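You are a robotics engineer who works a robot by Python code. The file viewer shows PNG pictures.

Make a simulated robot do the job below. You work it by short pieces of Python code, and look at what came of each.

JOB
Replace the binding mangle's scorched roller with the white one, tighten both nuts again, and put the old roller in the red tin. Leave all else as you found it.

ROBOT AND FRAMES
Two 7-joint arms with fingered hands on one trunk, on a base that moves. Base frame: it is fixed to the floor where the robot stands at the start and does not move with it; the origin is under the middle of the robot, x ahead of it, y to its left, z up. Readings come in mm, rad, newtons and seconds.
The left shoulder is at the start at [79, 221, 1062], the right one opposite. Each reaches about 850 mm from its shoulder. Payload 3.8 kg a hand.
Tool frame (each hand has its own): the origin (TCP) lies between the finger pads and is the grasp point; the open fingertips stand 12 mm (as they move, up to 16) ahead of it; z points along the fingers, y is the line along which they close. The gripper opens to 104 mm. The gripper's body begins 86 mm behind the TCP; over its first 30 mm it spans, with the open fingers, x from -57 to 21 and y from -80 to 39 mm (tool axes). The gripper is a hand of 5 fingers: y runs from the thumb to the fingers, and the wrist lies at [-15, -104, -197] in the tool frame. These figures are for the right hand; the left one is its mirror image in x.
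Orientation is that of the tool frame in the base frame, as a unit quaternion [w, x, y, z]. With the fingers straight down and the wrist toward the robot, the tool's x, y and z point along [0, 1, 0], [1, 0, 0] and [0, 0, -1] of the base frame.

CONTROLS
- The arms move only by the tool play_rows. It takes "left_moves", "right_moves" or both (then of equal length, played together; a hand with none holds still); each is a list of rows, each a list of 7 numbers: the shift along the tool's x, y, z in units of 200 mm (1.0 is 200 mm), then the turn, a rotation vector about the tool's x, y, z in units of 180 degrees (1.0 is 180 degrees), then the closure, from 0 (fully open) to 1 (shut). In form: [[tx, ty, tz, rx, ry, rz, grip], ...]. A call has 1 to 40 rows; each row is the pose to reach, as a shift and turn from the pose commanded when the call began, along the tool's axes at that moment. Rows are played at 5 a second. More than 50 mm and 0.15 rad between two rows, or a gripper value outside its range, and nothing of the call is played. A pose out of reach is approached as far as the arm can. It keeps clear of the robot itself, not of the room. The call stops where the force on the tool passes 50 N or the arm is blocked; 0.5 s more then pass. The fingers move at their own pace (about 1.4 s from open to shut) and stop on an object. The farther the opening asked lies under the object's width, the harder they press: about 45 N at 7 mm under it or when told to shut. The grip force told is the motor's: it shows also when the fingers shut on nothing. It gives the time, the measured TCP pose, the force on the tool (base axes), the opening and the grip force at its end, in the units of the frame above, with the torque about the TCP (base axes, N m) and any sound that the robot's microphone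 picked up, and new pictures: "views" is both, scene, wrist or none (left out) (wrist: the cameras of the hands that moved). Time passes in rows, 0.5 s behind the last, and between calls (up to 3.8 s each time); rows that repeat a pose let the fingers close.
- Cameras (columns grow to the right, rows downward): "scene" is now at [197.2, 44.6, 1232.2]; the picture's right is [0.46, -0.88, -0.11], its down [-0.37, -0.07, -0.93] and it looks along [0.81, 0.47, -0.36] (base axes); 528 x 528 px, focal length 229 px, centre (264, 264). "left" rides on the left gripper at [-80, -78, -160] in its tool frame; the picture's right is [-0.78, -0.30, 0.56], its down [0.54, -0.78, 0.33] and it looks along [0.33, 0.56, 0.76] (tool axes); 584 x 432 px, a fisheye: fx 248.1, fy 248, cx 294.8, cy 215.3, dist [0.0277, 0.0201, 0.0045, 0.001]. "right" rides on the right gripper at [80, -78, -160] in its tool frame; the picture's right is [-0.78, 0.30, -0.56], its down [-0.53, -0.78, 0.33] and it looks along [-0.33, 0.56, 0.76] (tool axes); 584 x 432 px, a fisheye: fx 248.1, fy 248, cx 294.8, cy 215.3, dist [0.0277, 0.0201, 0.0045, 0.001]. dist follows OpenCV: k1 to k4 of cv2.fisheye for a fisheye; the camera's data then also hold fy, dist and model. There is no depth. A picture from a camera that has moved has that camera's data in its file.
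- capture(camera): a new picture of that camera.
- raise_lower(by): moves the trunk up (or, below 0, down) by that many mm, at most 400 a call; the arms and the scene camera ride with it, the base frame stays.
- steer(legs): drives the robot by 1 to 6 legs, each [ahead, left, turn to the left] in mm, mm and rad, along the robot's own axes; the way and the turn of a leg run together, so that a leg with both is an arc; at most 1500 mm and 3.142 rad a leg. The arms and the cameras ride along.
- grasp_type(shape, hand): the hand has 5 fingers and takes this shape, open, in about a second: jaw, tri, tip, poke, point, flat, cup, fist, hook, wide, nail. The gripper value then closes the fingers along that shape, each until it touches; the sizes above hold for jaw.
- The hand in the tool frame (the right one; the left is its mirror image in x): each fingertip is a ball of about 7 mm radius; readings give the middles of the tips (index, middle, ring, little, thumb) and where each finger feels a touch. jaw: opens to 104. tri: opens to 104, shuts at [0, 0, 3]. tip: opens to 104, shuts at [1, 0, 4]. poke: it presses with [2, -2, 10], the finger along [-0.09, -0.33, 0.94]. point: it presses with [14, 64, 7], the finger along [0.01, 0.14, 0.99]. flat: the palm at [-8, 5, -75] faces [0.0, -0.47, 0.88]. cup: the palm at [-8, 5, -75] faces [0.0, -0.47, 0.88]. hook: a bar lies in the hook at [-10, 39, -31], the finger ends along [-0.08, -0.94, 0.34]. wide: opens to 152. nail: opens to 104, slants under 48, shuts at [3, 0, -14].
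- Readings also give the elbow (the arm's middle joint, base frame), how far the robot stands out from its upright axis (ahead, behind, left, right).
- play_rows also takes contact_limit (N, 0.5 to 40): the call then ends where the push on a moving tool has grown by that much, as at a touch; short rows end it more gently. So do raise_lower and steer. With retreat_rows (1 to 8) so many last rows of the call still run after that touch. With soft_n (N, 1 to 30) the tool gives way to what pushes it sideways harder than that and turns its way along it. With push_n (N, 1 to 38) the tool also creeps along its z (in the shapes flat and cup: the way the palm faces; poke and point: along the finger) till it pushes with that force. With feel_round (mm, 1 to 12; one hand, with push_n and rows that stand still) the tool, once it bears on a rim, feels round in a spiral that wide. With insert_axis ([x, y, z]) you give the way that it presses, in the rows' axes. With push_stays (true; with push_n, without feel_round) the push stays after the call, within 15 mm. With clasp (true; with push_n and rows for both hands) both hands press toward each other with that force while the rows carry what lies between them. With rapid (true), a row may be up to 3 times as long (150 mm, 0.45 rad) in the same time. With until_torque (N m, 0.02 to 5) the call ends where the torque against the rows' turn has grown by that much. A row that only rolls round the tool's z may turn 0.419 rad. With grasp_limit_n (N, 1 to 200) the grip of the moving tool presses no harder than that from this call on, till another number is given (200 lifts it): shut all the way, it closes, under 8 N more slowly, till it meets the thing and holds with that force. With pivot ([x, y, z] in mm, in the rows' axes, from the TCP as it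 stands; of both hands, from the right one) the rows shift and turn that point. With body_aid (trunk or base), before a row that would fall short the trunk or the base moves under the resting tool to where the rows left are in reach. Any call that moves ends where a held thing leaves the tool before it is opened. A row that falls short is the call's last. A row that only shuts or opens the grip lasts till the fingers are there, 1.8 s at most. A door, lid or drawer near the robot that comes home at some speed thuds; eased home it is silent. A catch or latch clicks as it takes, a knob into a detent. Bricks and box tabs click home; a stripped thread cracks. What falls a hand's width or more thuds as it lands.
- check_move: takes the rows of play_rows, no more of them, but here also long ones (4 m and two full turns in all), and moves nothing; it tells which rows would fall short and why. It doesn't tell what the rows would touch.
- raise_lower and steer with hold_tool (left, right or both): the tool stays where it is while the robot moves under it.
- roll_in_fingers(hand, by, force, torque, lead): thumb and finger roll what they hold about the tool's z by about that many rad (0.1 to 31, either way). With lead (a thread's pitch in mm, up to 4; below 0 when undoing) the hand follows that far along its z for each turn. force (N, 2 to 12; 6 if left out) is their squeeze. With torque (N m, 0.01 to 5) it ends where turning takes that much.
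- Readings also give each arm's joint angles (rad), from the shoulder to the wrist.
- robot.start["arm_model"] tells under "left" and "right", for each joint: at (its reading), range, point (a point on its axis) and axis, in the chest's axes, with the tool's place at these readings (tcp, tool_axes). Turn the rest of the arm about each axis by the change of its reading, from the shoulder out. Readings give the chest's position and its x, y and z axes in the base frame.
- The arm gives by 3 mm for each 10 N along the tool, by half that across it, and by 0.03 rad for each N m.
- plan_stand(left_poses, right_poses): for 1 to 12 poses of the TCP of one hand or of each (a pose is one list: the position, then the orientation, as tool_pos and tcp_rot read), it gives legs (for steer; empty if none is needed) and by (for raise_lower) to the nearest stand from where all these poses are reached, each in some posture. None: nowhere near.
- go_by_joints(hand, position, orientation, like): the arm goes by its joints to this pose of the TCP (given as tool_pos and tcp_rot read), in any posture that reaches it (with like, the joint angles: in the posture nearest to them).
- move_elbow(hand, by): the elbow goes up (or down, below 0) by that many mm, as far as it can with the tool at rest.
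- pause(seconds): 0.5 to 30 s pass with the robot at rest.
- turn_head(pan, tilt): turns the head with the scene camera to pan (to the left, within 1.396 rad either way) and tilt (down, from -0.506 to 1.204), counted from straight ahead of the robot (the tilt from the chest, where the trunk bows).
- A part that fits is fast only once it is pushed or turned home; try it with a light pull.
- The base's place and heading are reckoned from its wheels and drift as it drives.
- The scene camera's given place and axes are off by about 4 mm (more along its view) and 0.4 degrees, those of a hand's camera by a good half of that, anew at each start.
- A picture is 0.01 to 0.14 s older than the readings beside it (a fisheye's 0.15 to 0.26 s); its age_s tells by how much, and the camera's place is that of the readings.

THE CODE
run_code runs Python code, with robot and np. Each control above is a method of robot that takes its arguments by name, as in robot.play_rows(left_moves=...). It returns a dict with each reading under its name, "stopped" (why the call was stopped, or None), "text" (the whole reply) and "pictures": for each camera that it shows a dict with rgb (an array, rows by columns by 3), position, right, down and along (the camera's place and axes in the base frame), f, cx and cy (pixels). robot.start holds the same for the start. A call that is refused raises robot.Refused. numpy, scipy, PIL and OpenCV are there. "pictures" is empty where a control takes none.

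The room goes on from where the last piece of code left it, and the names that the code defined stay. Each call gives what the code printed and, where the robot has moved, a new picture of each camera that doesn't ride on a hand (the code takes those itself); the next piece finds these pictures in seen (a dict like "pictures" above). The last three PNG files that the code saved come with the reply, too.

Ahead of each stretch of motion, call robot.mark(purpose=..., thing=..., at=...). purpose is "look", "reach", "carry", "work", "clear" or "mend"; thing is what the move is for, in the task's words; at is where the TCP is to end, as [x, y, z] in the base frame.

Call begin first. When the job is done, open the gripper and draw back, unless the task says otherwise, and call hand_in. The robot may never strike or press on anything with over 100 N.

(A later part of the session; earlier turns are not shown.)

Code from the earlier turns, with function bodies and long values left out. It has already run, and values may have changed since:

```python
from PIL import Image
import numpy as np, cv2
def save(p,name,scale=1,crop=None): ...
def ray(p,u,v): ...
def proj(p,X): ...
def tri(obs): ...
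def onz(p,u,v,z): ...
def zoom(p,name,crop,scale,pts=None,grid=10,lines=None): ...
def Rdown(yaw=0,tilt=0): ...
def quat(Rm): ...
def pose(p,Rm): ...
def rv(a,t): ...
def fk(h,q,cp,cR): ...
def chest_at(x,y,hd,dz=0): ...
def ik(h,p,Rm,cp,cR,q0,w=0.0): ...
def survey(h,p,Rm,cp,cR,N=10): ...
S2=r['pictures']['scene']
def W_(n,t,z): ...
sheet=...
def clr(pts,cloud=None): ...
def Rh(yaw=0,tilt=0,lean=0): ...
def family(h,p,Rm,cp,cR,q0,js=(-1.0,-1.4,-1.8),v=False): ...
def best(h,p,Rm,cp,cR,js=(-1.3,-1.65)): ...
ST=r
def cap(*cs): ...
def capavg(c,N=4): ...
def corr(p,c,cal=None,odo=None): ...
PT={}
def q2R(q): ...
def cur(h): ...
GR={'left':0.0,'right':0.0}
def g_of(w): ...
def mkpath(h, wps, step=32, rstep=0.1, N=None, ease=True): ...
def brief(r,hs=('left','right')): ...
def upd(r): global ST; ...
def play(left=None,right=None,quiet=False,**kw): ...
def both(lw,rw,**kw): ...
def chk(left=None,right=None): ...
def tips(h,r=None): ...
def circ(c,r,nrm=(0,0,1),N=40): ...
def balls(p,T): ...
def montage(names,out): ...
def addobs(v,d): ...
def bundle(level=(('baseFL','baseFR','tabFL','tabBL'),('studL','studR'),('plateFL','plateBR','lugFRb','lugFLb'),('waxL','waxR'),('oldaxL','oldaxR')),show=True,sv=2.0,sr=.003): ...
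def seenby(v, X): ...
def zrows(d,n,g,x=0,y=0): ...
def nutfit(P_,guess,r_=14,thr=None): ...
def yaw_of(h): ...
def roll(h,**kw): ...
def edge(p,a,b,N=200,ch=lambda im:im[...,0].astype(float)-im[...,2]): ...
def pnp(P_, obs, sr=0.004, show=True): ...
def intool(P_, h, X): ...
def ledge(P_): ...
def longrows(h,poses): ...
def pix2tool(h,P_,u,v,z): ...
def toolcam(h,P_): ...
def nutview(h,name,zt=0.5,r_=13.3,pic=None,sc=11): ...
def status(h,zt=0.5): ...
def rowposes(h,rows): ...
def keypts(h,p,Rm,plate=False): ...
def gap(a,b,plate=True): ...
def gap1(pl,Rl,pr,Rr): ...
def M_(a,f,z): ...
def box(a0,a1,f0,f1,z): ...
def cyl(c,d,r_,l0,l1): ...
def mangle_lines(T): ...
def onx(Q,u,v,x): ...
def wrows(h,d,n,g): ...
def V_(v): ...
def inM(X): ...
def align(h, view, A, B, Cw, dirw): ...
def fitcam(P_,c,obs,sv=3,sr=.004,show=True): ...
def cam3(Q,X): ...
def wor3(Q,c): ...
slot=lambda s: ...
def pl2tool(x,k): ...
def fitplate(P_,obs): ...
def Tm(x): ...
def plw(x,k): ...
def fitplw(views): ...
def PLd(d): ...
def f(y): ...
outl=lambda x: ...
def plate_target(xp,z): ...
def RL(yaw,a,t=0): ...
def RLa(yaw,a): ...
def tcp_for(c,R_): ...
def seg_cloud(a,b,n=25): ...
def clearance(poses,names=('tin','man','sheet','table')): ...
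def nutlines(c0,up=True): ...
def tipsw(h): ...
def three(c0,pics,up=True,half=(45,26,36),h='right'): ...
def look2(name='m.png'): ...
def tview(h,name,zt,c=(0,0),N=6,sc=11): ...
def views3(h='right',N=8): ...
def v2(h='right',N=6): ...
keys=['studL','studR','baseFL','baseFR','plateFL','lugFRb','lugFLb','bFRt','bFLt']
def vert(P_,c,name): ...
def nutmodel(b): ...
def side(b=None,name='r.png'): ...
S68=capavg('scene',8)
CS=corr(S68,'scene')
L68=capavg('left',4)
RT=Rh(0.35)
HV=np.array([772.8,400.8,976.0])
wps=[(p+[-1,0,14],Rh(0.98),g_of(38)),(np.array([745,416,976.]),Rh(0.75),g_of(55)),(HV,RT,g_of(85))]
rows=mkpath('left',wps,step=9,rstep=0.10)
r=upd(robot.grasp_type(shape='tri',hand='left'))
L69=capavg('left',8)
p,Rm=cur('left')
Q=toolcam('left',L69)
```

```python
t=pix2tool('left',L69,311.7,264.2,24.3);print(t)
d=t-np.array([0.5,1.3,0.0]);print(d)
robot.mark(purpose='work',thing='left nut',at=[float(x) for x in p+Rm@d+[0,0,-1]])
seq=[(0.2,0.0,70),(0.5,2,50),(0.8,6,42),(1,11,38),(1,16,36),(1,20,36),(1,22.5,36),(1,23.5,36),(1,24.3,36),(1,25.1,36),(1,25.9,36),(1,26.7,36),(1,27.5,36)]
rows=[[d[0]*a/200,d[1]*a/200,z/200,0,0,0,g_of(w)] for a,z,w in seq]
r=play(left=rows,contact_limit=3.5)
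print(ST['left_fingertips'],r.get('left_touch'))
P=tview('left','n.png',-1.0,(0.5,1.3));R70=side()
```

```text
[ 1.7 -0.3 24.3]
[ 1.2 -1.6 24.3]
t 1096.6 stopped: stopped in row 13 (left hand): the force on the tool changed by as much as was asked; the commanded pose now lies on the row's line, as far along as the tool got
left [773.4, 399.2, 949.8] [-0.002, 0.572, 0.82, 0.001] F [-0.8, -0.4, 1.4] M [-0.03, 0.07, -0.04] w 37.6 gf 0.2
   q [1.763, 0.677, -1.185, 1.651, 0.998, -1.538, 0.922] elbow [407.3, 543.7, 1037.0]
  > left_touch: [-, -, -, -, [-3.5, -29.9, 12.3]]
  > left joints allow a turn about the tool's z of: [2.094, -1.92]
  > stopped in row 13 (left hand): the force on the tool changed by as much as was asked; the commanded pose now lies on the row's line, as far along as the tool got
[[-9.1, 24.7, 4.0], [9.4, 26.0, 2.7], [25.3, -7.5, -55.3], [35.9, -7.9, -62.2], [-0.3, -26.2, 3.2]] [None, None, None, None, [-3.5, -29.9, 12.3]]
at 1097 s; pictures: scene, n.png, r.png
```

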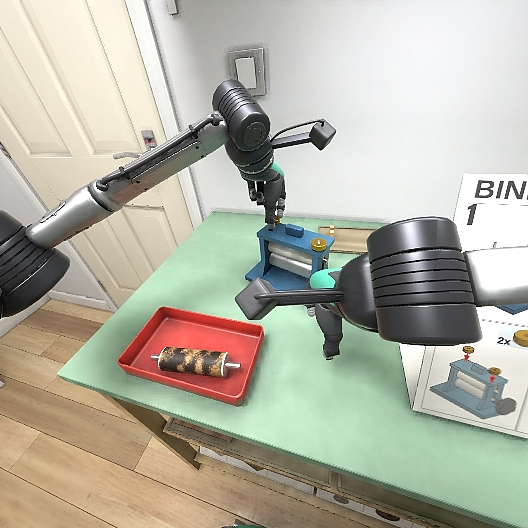

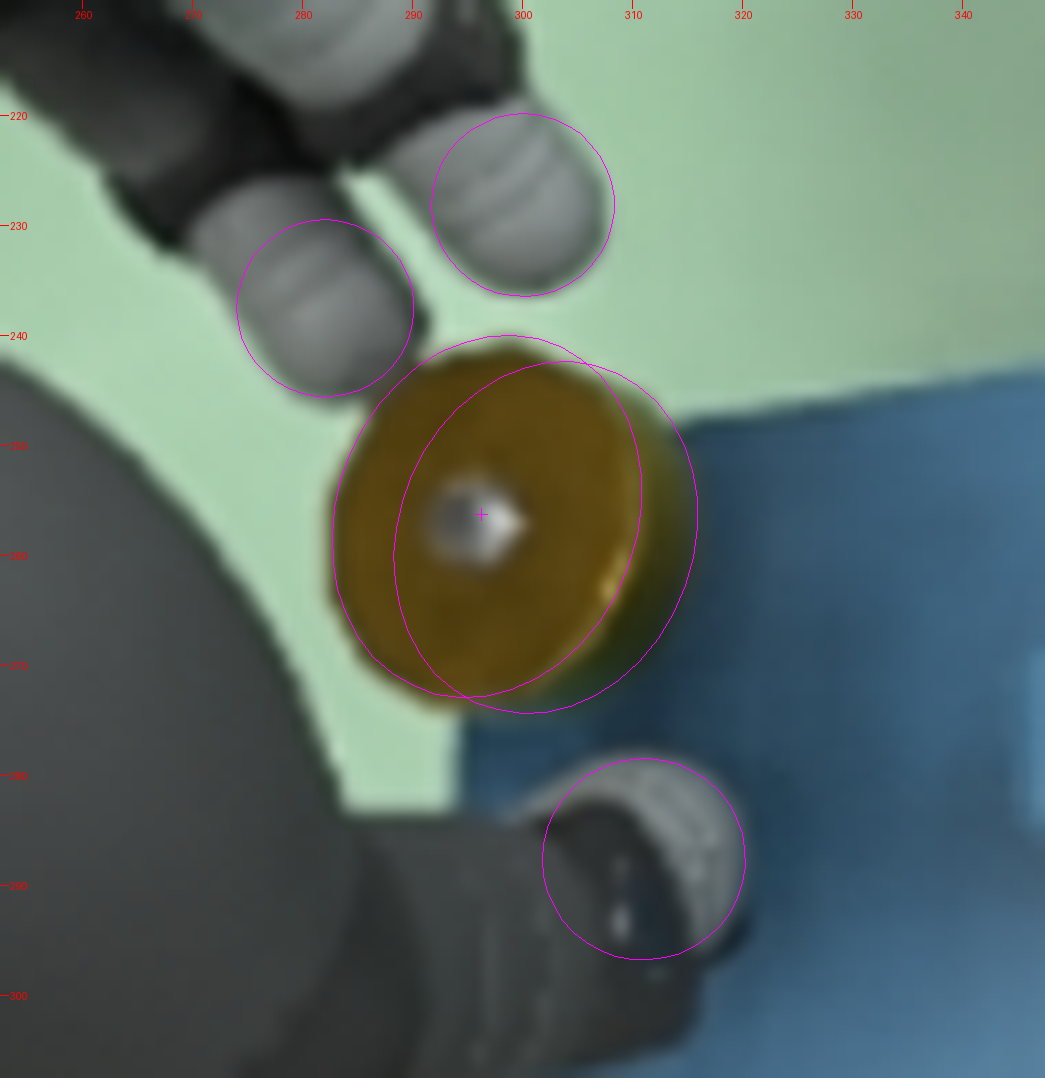

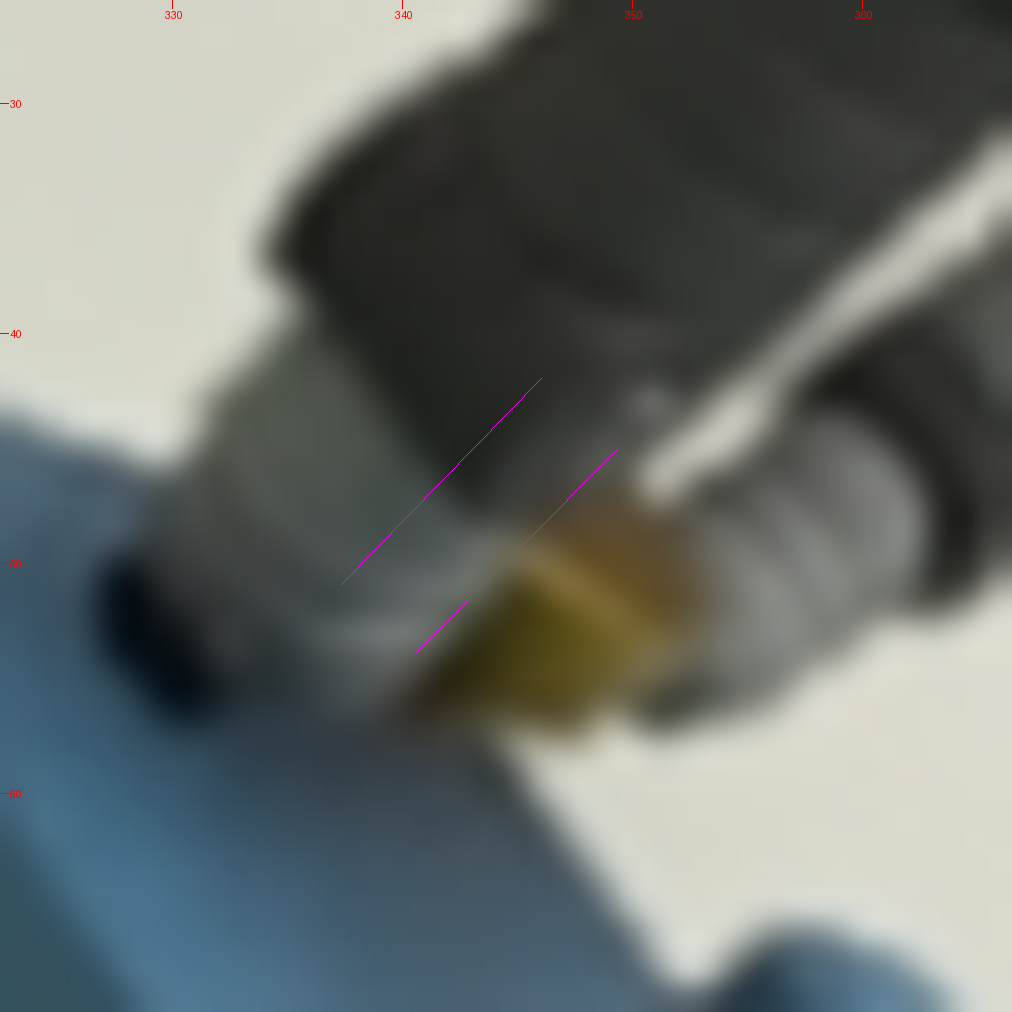

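```python
t=pix2tool('left',P,296.2,257.3,-1.0);print(t)
r=play(left=[[0.3/200,-0.3/200,0.2/200,0,0,0,g_of(32)]]+[[0.3/200,-0.3/200,0.2/200,0,0,0,1.0]]*4,grasp_limit_n=30)
print(ST['left_fingertips'])
PA=tview('left','n.png',-1.0,(0.5,1.0))
```

```text
[ 0.9  0.5 -1. ]
t 1098.1 stopped: None
left [771.5, 400.1, 949.9] [-0.001, 0.572, 0.82, 0.003] F [-2.0, -0.4, 0.9] M [-0.02, 0.0, -0.01] w 20.7 gf 30.0
   q [1.761, 0.681, -1.185, 1.656, 0.997, -1.538, 0.925] elbow [405.5, 542.5, 1038.5]
  > left_mean force: [-2.32, -0.64, 0.71]
  > left_touch: [[-7.2, 13.2, 3.4], [7.3, 13.2, 3.3], -, -, [-0.4, -11.4, 1.8]]
  > right_mean force: [-0.01, 0.38, 0.08]
  > left joints allow a turn about the tool's z of: [2.094, -1.92]
[[-8.2, 17.3, 2.9], [9.2, 16.9, 2.8], [24.8, -6.0, -64.3], [36.2, -5.7, -67.8], [0.3, -16.7, 2.4]]
at 1098 s; pictures: scene, n.png
```

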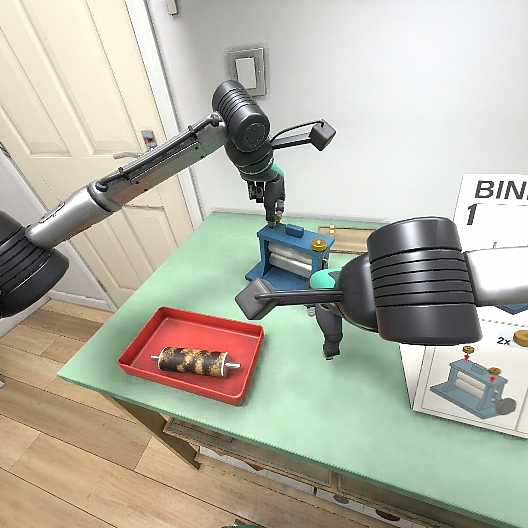

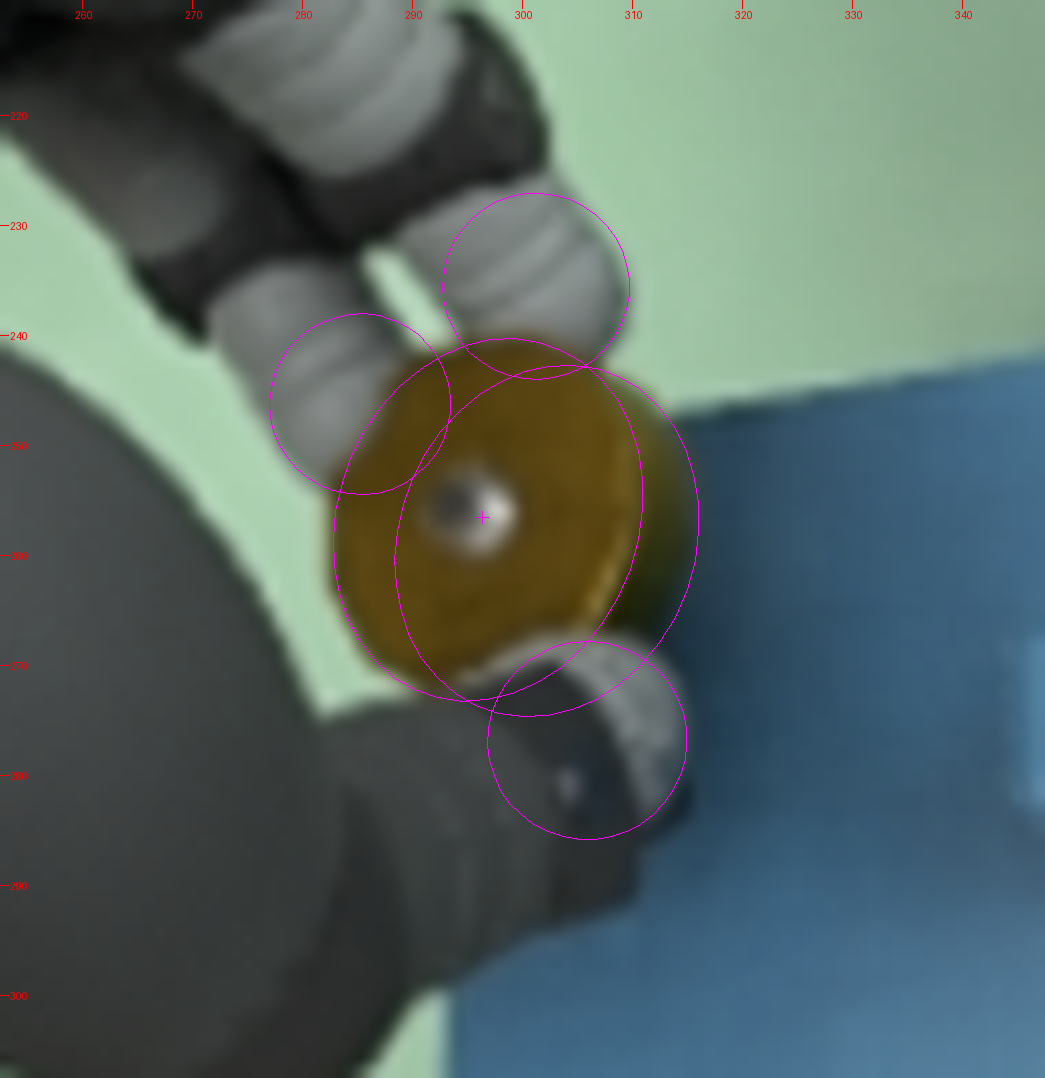

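```python
y0=yaw_of('left')
rows=[[0,-0.2/200,0.3/200,0,0,0.04*(i+1)/np.pi,1.0] for i in range(27)]
r=play(left=rows,until_torque=0.40,pivot=[0.7,1.4,0])
print('turned',y0-yaw_of('left'),ST['left_fingertips'],r.get('heard'))
PB=tview('left','n.png',-1.0,(0.5,1.0))
```

```text
t 1103.2 stopped: stopped in row 16 (left hand): the torque grew by the amount asked; the commanded pose is now the measured one
left [770.6, 402.6, 948.5] [-0.003, 0.778, 0.628, 0.003] F [-1.2, 1.0, 1.2] M [-0.01, -0.06, 0.4] w 20.3 gf 30.4
   q [1.688, 0.745, -1.079, 1.583, 1.283, -1.337, 0.258] elbow [391.1, 554.9, 1026.1]
  > left_touch: [[-7.0, 14.5, 3.7], [8.5, 12.8, 2.3], -, -, [0.3, -10.6, 1.7]]
  > left joints allow a turn about the tool's z of: [1.396, -2.443]
  > stopped in row 16 (left hand): the torque grew by the amount asked; the commanded pose is now the measured one
turned 0.5651758580860657 [[-9.1, 17.6, 2.8], [10.9, 14.9, 1.8], [24.3, -4.4, -64.5], [37.0, -5.6, -70.8], [-0.9, -14.7, 1.6]] None
at 1103 s; pictures: scene, n.png
```

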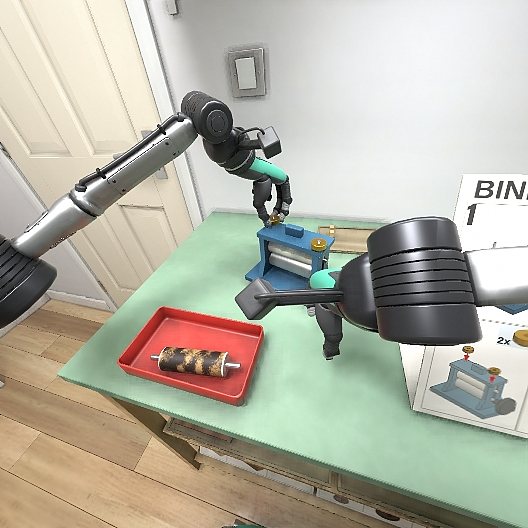

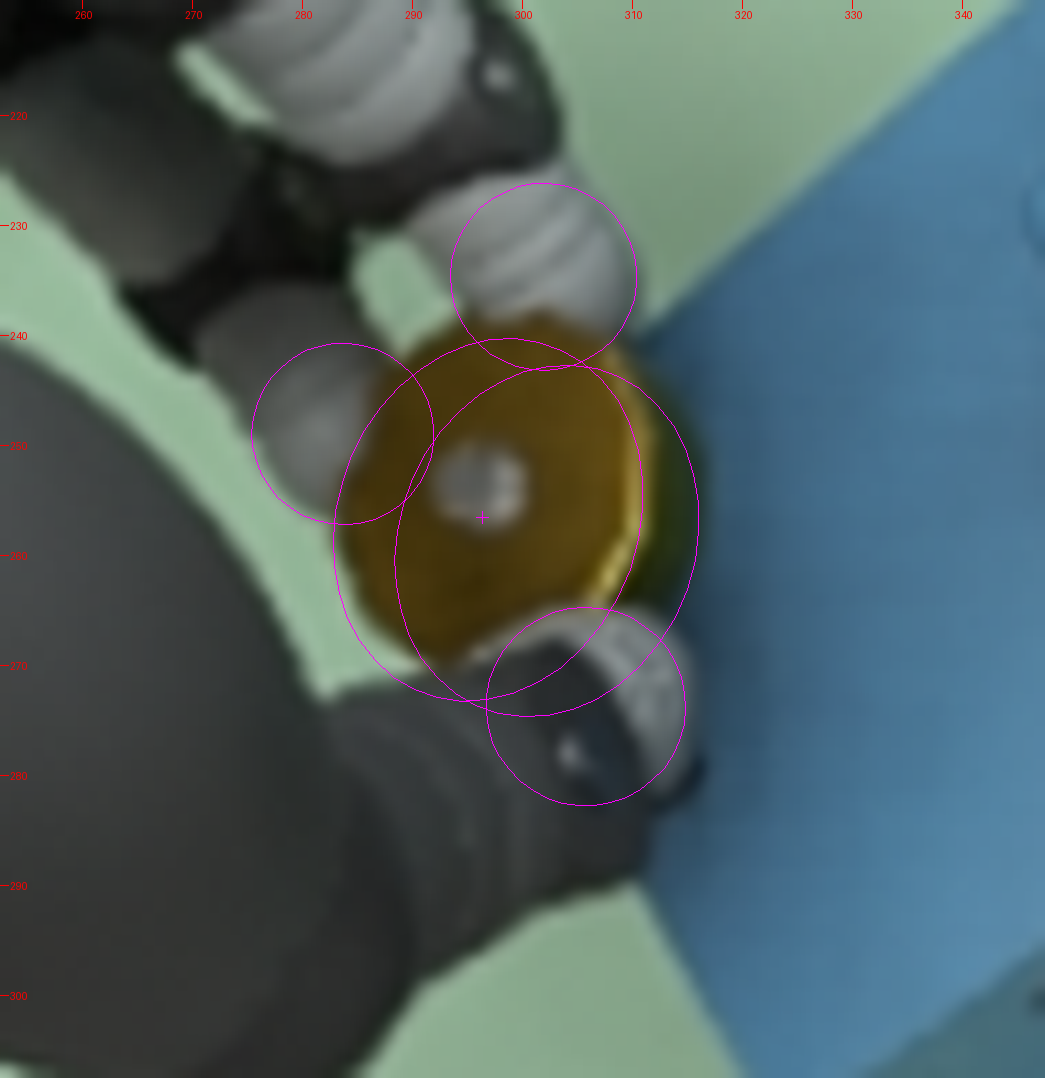

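```python
import cv2
def vert2(h,P_,c,z=-0.9,rot=0.0):
    Q=toolcam(h,P_);nt=pix2tool(h,P_,*c,z)
    xs=np.linspace(-18,18,31);c_,s_=np.cos(rot),np.sin(rot)
    uv=np.array([proj(Q,[nt[0]+c_*x-s_*y,nt[1]+s_*x+c_*y,z]) for y in xs for x in xs]).reshape(31,31,2).astype(np.float32)
    from scipy.interpolate import RegularGridInterpolator as RG
    g=np.linspace(-18,18,400);X,Y=np.meshgrid(g,g);m=RG((xs,xs),uv)(np.dstack([Y,X])).astype(np.float32)
    im=cv2.remap(P_['rgb'],m[...,0],m[...,1],cv2.INTER_LANCZOS4);im=(255*(im/255.)**0.6).astype(np.uint8)
    for k in range(12):
        a=k*np.pi/6;cv2.line(im,(int(200+165*np.cos(a)),int(200+165*np.sin(a))),(int(200+180*np.cos(a)),int(200+180*np.sin(a))),(255,0,255),1)
    return im
Image.fromarray(np.hstack([vert2('left',L69,(311.7,264.2),24.3),vert2('left',P,(296.2,257.3)),vert2('left',PA,(295.6,256.2)),vert2('left',PB,(296.8,253.8))])).save('v.png')
```

```text
at 1103 s; pictures: v.png
```

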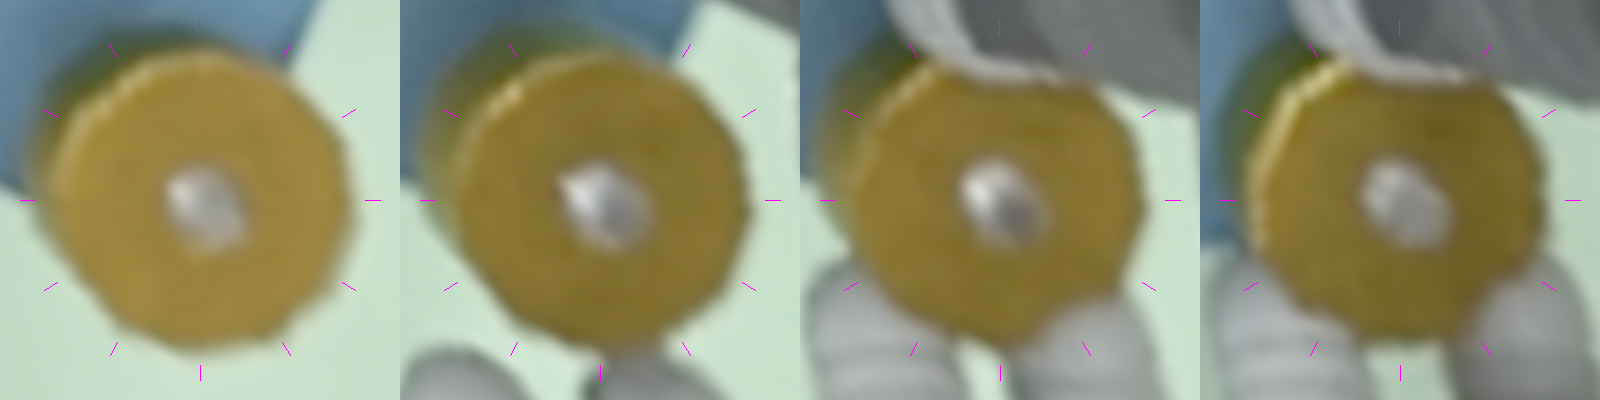

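```python
cs=sheet.mean(0);cand=[]
def walk(nm,x,dep=0):
    if isinstance(x,dict):
        if 'rgb' in x and 'position' in x:
            try:
                d=cs-np.array(x['position']);
                if d@np.array(x['along'])>0.75*np.linalg.norm(d): cand.append((round(float(d@np.array(x['along'])/np.linalg.norm(d)),2),int(np.linalg.norm(d)),nm,np.round(x['position']).tolist(),x))
            except Exception as e: pass
        elif dep<2:
            for k,v_ in x.items():
                if isinstance(v_,dict): walk(nm+'.'+str(k),v_,dep+1)
for k,v_ in list(globals().items()):
    if isinstance(v_,dict) and not k.startswith('__'): walk(k,v_)
for c in cand: print(c[:4])
```

```text
(0.97, 531, 'R', [380.0, 132.0, 1268.0])
(0.99, 613, 'S2', [206.0, 0.0, 1220.0])
(0.8, 551, 'R1', [531.0, 319.0, 1266.0])
(0.81, 1390, 'Q', [-81.0, -81.0, -161.0])
(0.82, 460, 'R57', [790.0, 357.0, 1104.0])
(0.79, 494, 'P2', [689.0, 388.0, 1110.0])
(0.83, 494, 'P3', [713.0, 392.0, 1110.0])
(0.85, 492, 'P4', [734.0, 391.0, 1109.0])
(0.86, 493, 'P5', [735.0, 392.0, 1107.0])
at 1103 s; pictures: none, as the robot has not moved
```

```python
P_=S2
uv=np.array([proj(P_,x) for x in sheet]);x0,y0_=np.maximum(uv.min(0)-10,0).astype(int);x1,y1=np.minimum(uv.max(0)+10,528).astype(int)
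im=Image.fromarray(P_['rgb']).crop((x0,y0_,x1,y1));k=1300/im.width;im.resize((int(im.width*k),int(im.height*k)),Image.LANCZOS).save('sh.png')
```

```text
at 1103 s; pictures: sh.png
```

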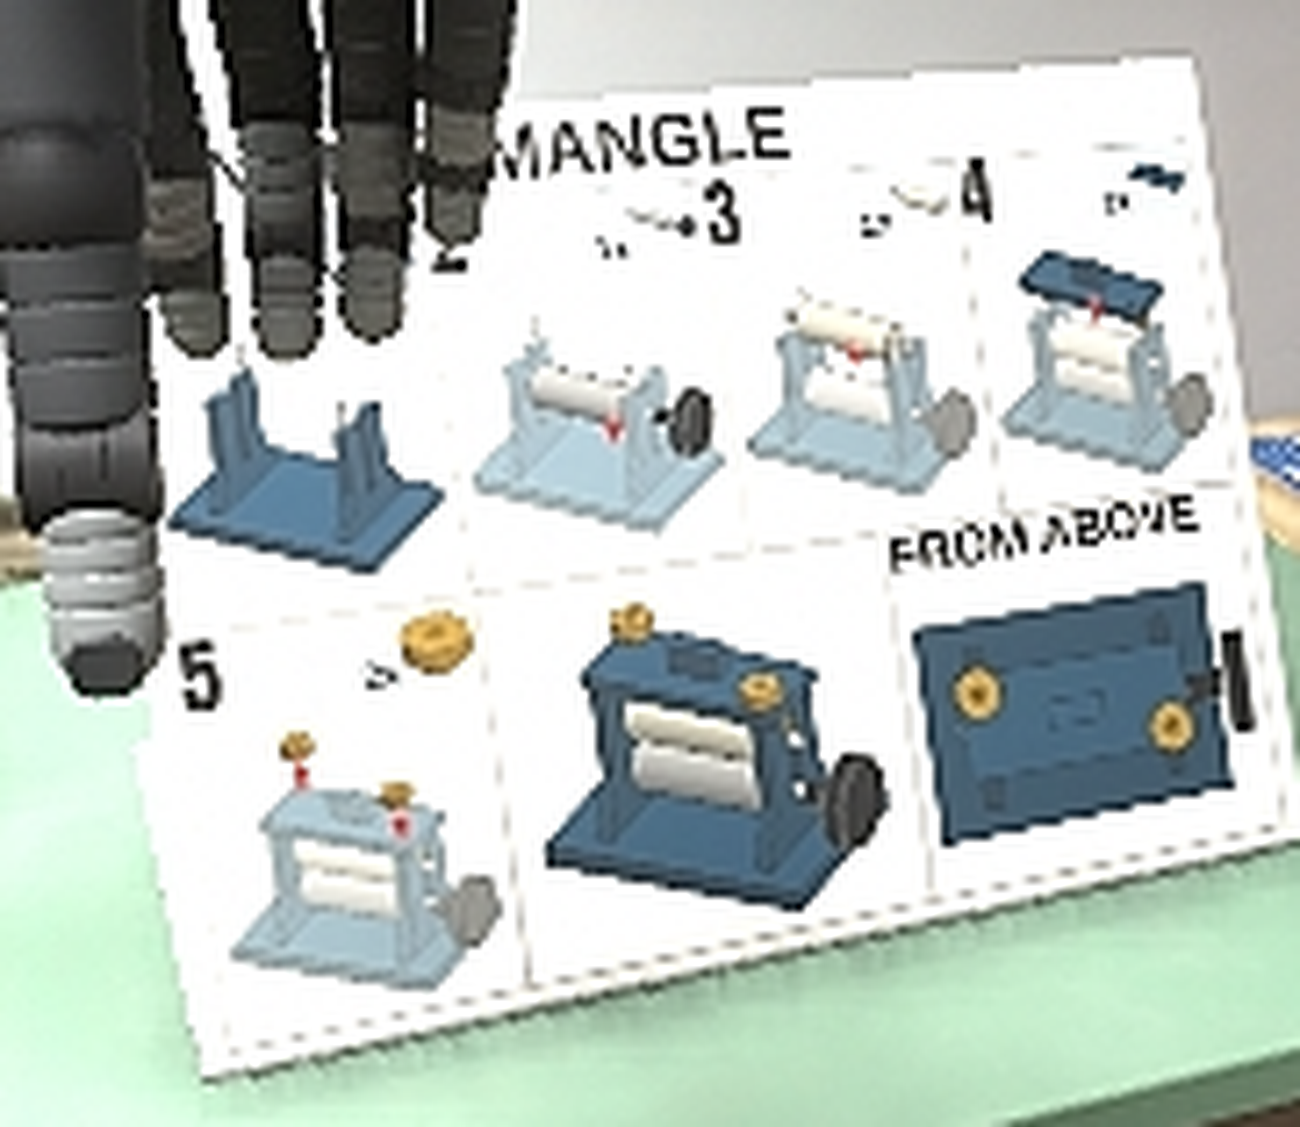

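```python
robot.mark(purpose='clear',thing='left nut',at=[690.0,530.0,1000.0])
p,Rm=cur('left');pr,Rr=cur('right')
openrow=[[0,0,0,0,0,0,g_of(44)]]
r=play(left=openrow,quiet=True);brief(r,['left'])
p,Rm=cur('left')
N=12
rowsL=mkpath('left',[(p+[0,0,22],None,g_of(56)),(np.array([745,450,995.]),None,g_of(80)),(np.array([690,530,1000.]),None,0.0)],N=N)
rowsR=mkpath('right',[(np.array([590,185,905.]),Rh(0.55),0.0)],N=N)
print(gap(rowsL,rowsR,plate=False));clearance(rowposes('right',rowsR)[::3]);chk(left=rowsL,right=rowsR)
```

```text
t 1105.0 stopped: None
left [770.7, 402.7, 949.4] [-0.002, 0.782, 0.624, 0.003] F [-0.8, -0.1, 2.0] M [0.01, 0.06, 0.0] w 49.1 gf 0.1
   q [1.689, 0.742, -1.077, 1.578, 1.29, -1.339, 0.244] elbow [389.7, 555.2, 1025.9]
  > left_mean force: [-0.04, 0.39, 1.04]
  > left_touch: [-, -, -, -, [-3.4, -39.2, 12.3]]
  > right_mean force: [0.15, 0.03, 0.12]
  > left joints allow a turn about the tool's z of: [1.396, -2.443]
[134, 138, 145, 158, 176, 188, 197, 206, 215, 223, 230, 235]
tin [84, 91, 101, 111]
man [56, 66, 76, 84]
sheet [71, 67, 58, 53]
table [77, 83, 90, 97]
every row is in reach
left fingertips at the last pose, as now bent (base frame): [[716.0, 514.0, 996.0], [720.0, 532.0, 996.0], [689.0, 555.0, 1057.0], [690.0, 566.0, 1063.0], [656.0, 538.0, 997.0]]
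right fingertips at the last pose, as now bent (base frame): [[615.0, 213.0, 900.0], [626.0, 198.0, 900.0], [596.0, 161.0, 960.0], [601.0, 151.0, 967.0], [557.0, 167.0, 902.0]]
at 1105 s; pictures: scene
```

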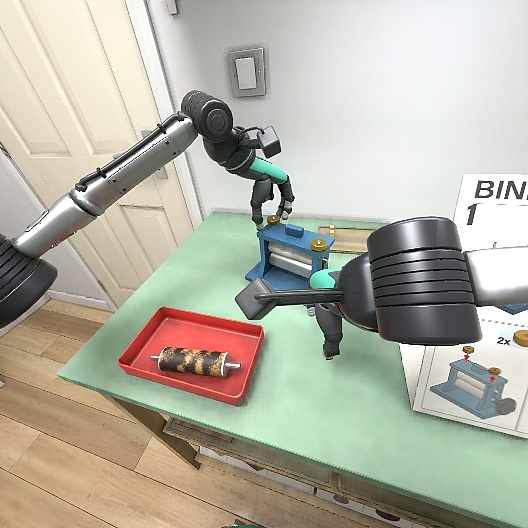

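```python
r=play(left=rowsL+[rowsL[-1]]*2,right=rowsR+[rowsR[-1]]*2)
SF=capavg('scene',8);LF=capavg('left',6);RF=capavg('right',6)
CS=corr(SF,'scene')
zoom(CS,'s.png',(100,190,420,420),4,pts=[PT[k] for k in keys])
Image.fromarray(RF['rgb']).resize((1168,864),Image.LANCZOS).save('r.png')
Image.fromarray(LF['rgb']).resize((1168,864),Image.LANCZOS).save('l.png')
```

```text
t 1108.0 stopped: None
left [690.7, 528.6, 999.3] [-0.001, 0.782, 0.623, 0.003] F [0.4, 0.6, -0.2] M [0.04, -0.03, 0.01] w 103.7 gf 0.1
   q [1.682, 1.065, -0.927, 1.616, 1.511, -1.435, -0.014] elbow [305.6, 597.1, 1040.4]
right [590.6, 186.5, 905.3] [-0.002, 0.488, 0.873, -0.001] F [-0.3, -0.3, -0.1] M [0.03, 0.02, 0.0] w 103.7 gf 0.1
   q [2.318, 0.663, -1.758, 2.402, -1.883, 1.323, -1.574] elbow [609.3, -191.8, 1156.8]
  > left_mean force: [-0.16, -0.08, -0.25]
  > right_mean force: [-0.22, -0.08, 0.22]
  > left joints allow a turn about the tool's z of: [1.396, -2.793]
  > right joints allow a turn about the tool's z of: [5.236, -0.873]
at 1108 s; pictures: scene, s.png, r.png, l.png
```

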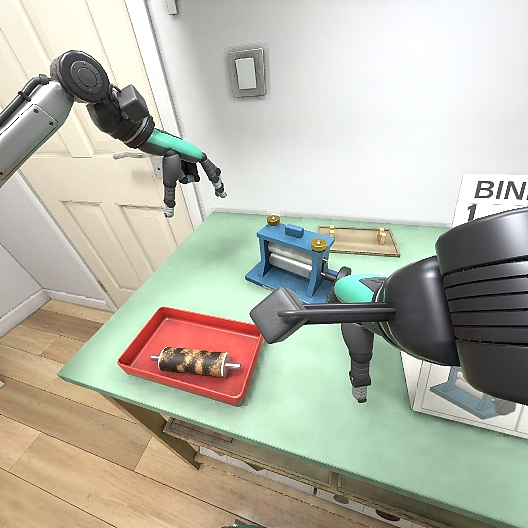

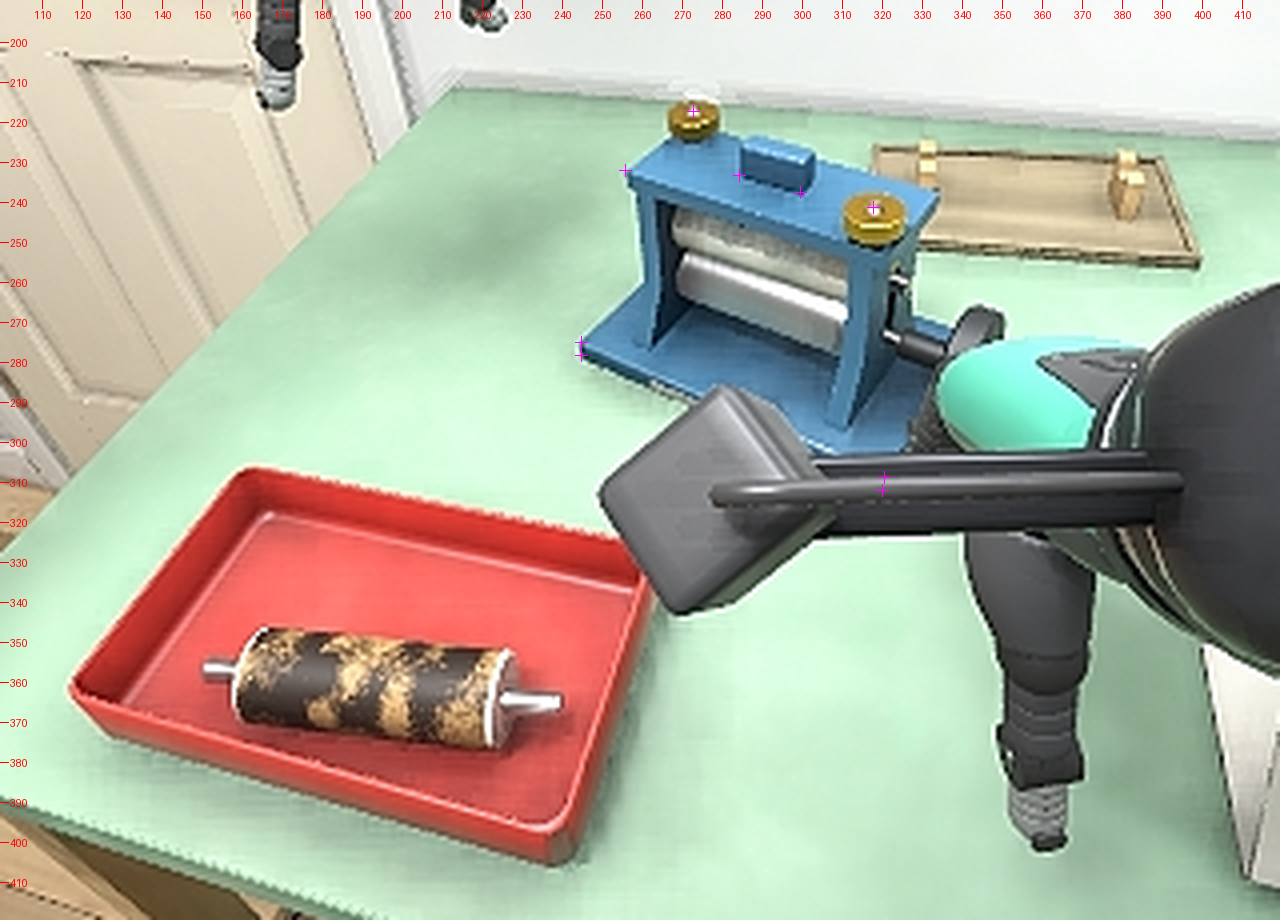

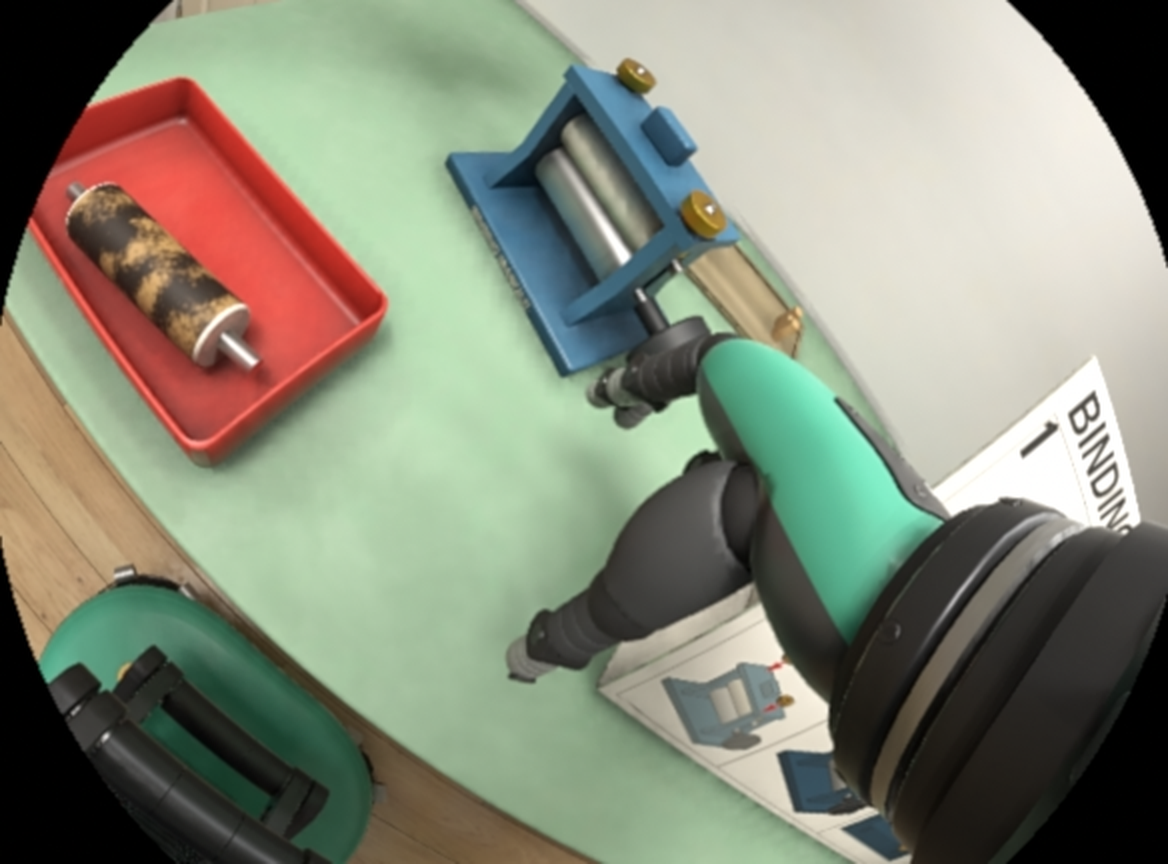

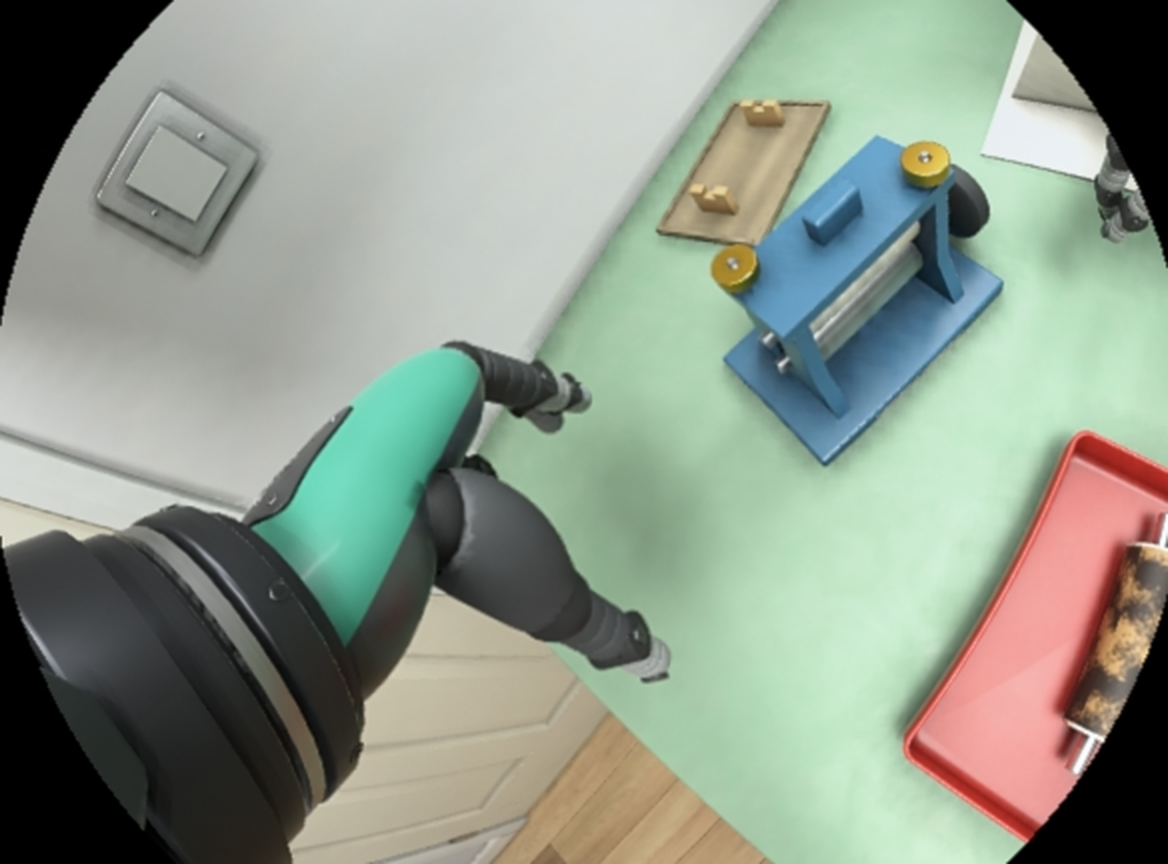

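Request:
hand_in()

```text
Handed in.
```

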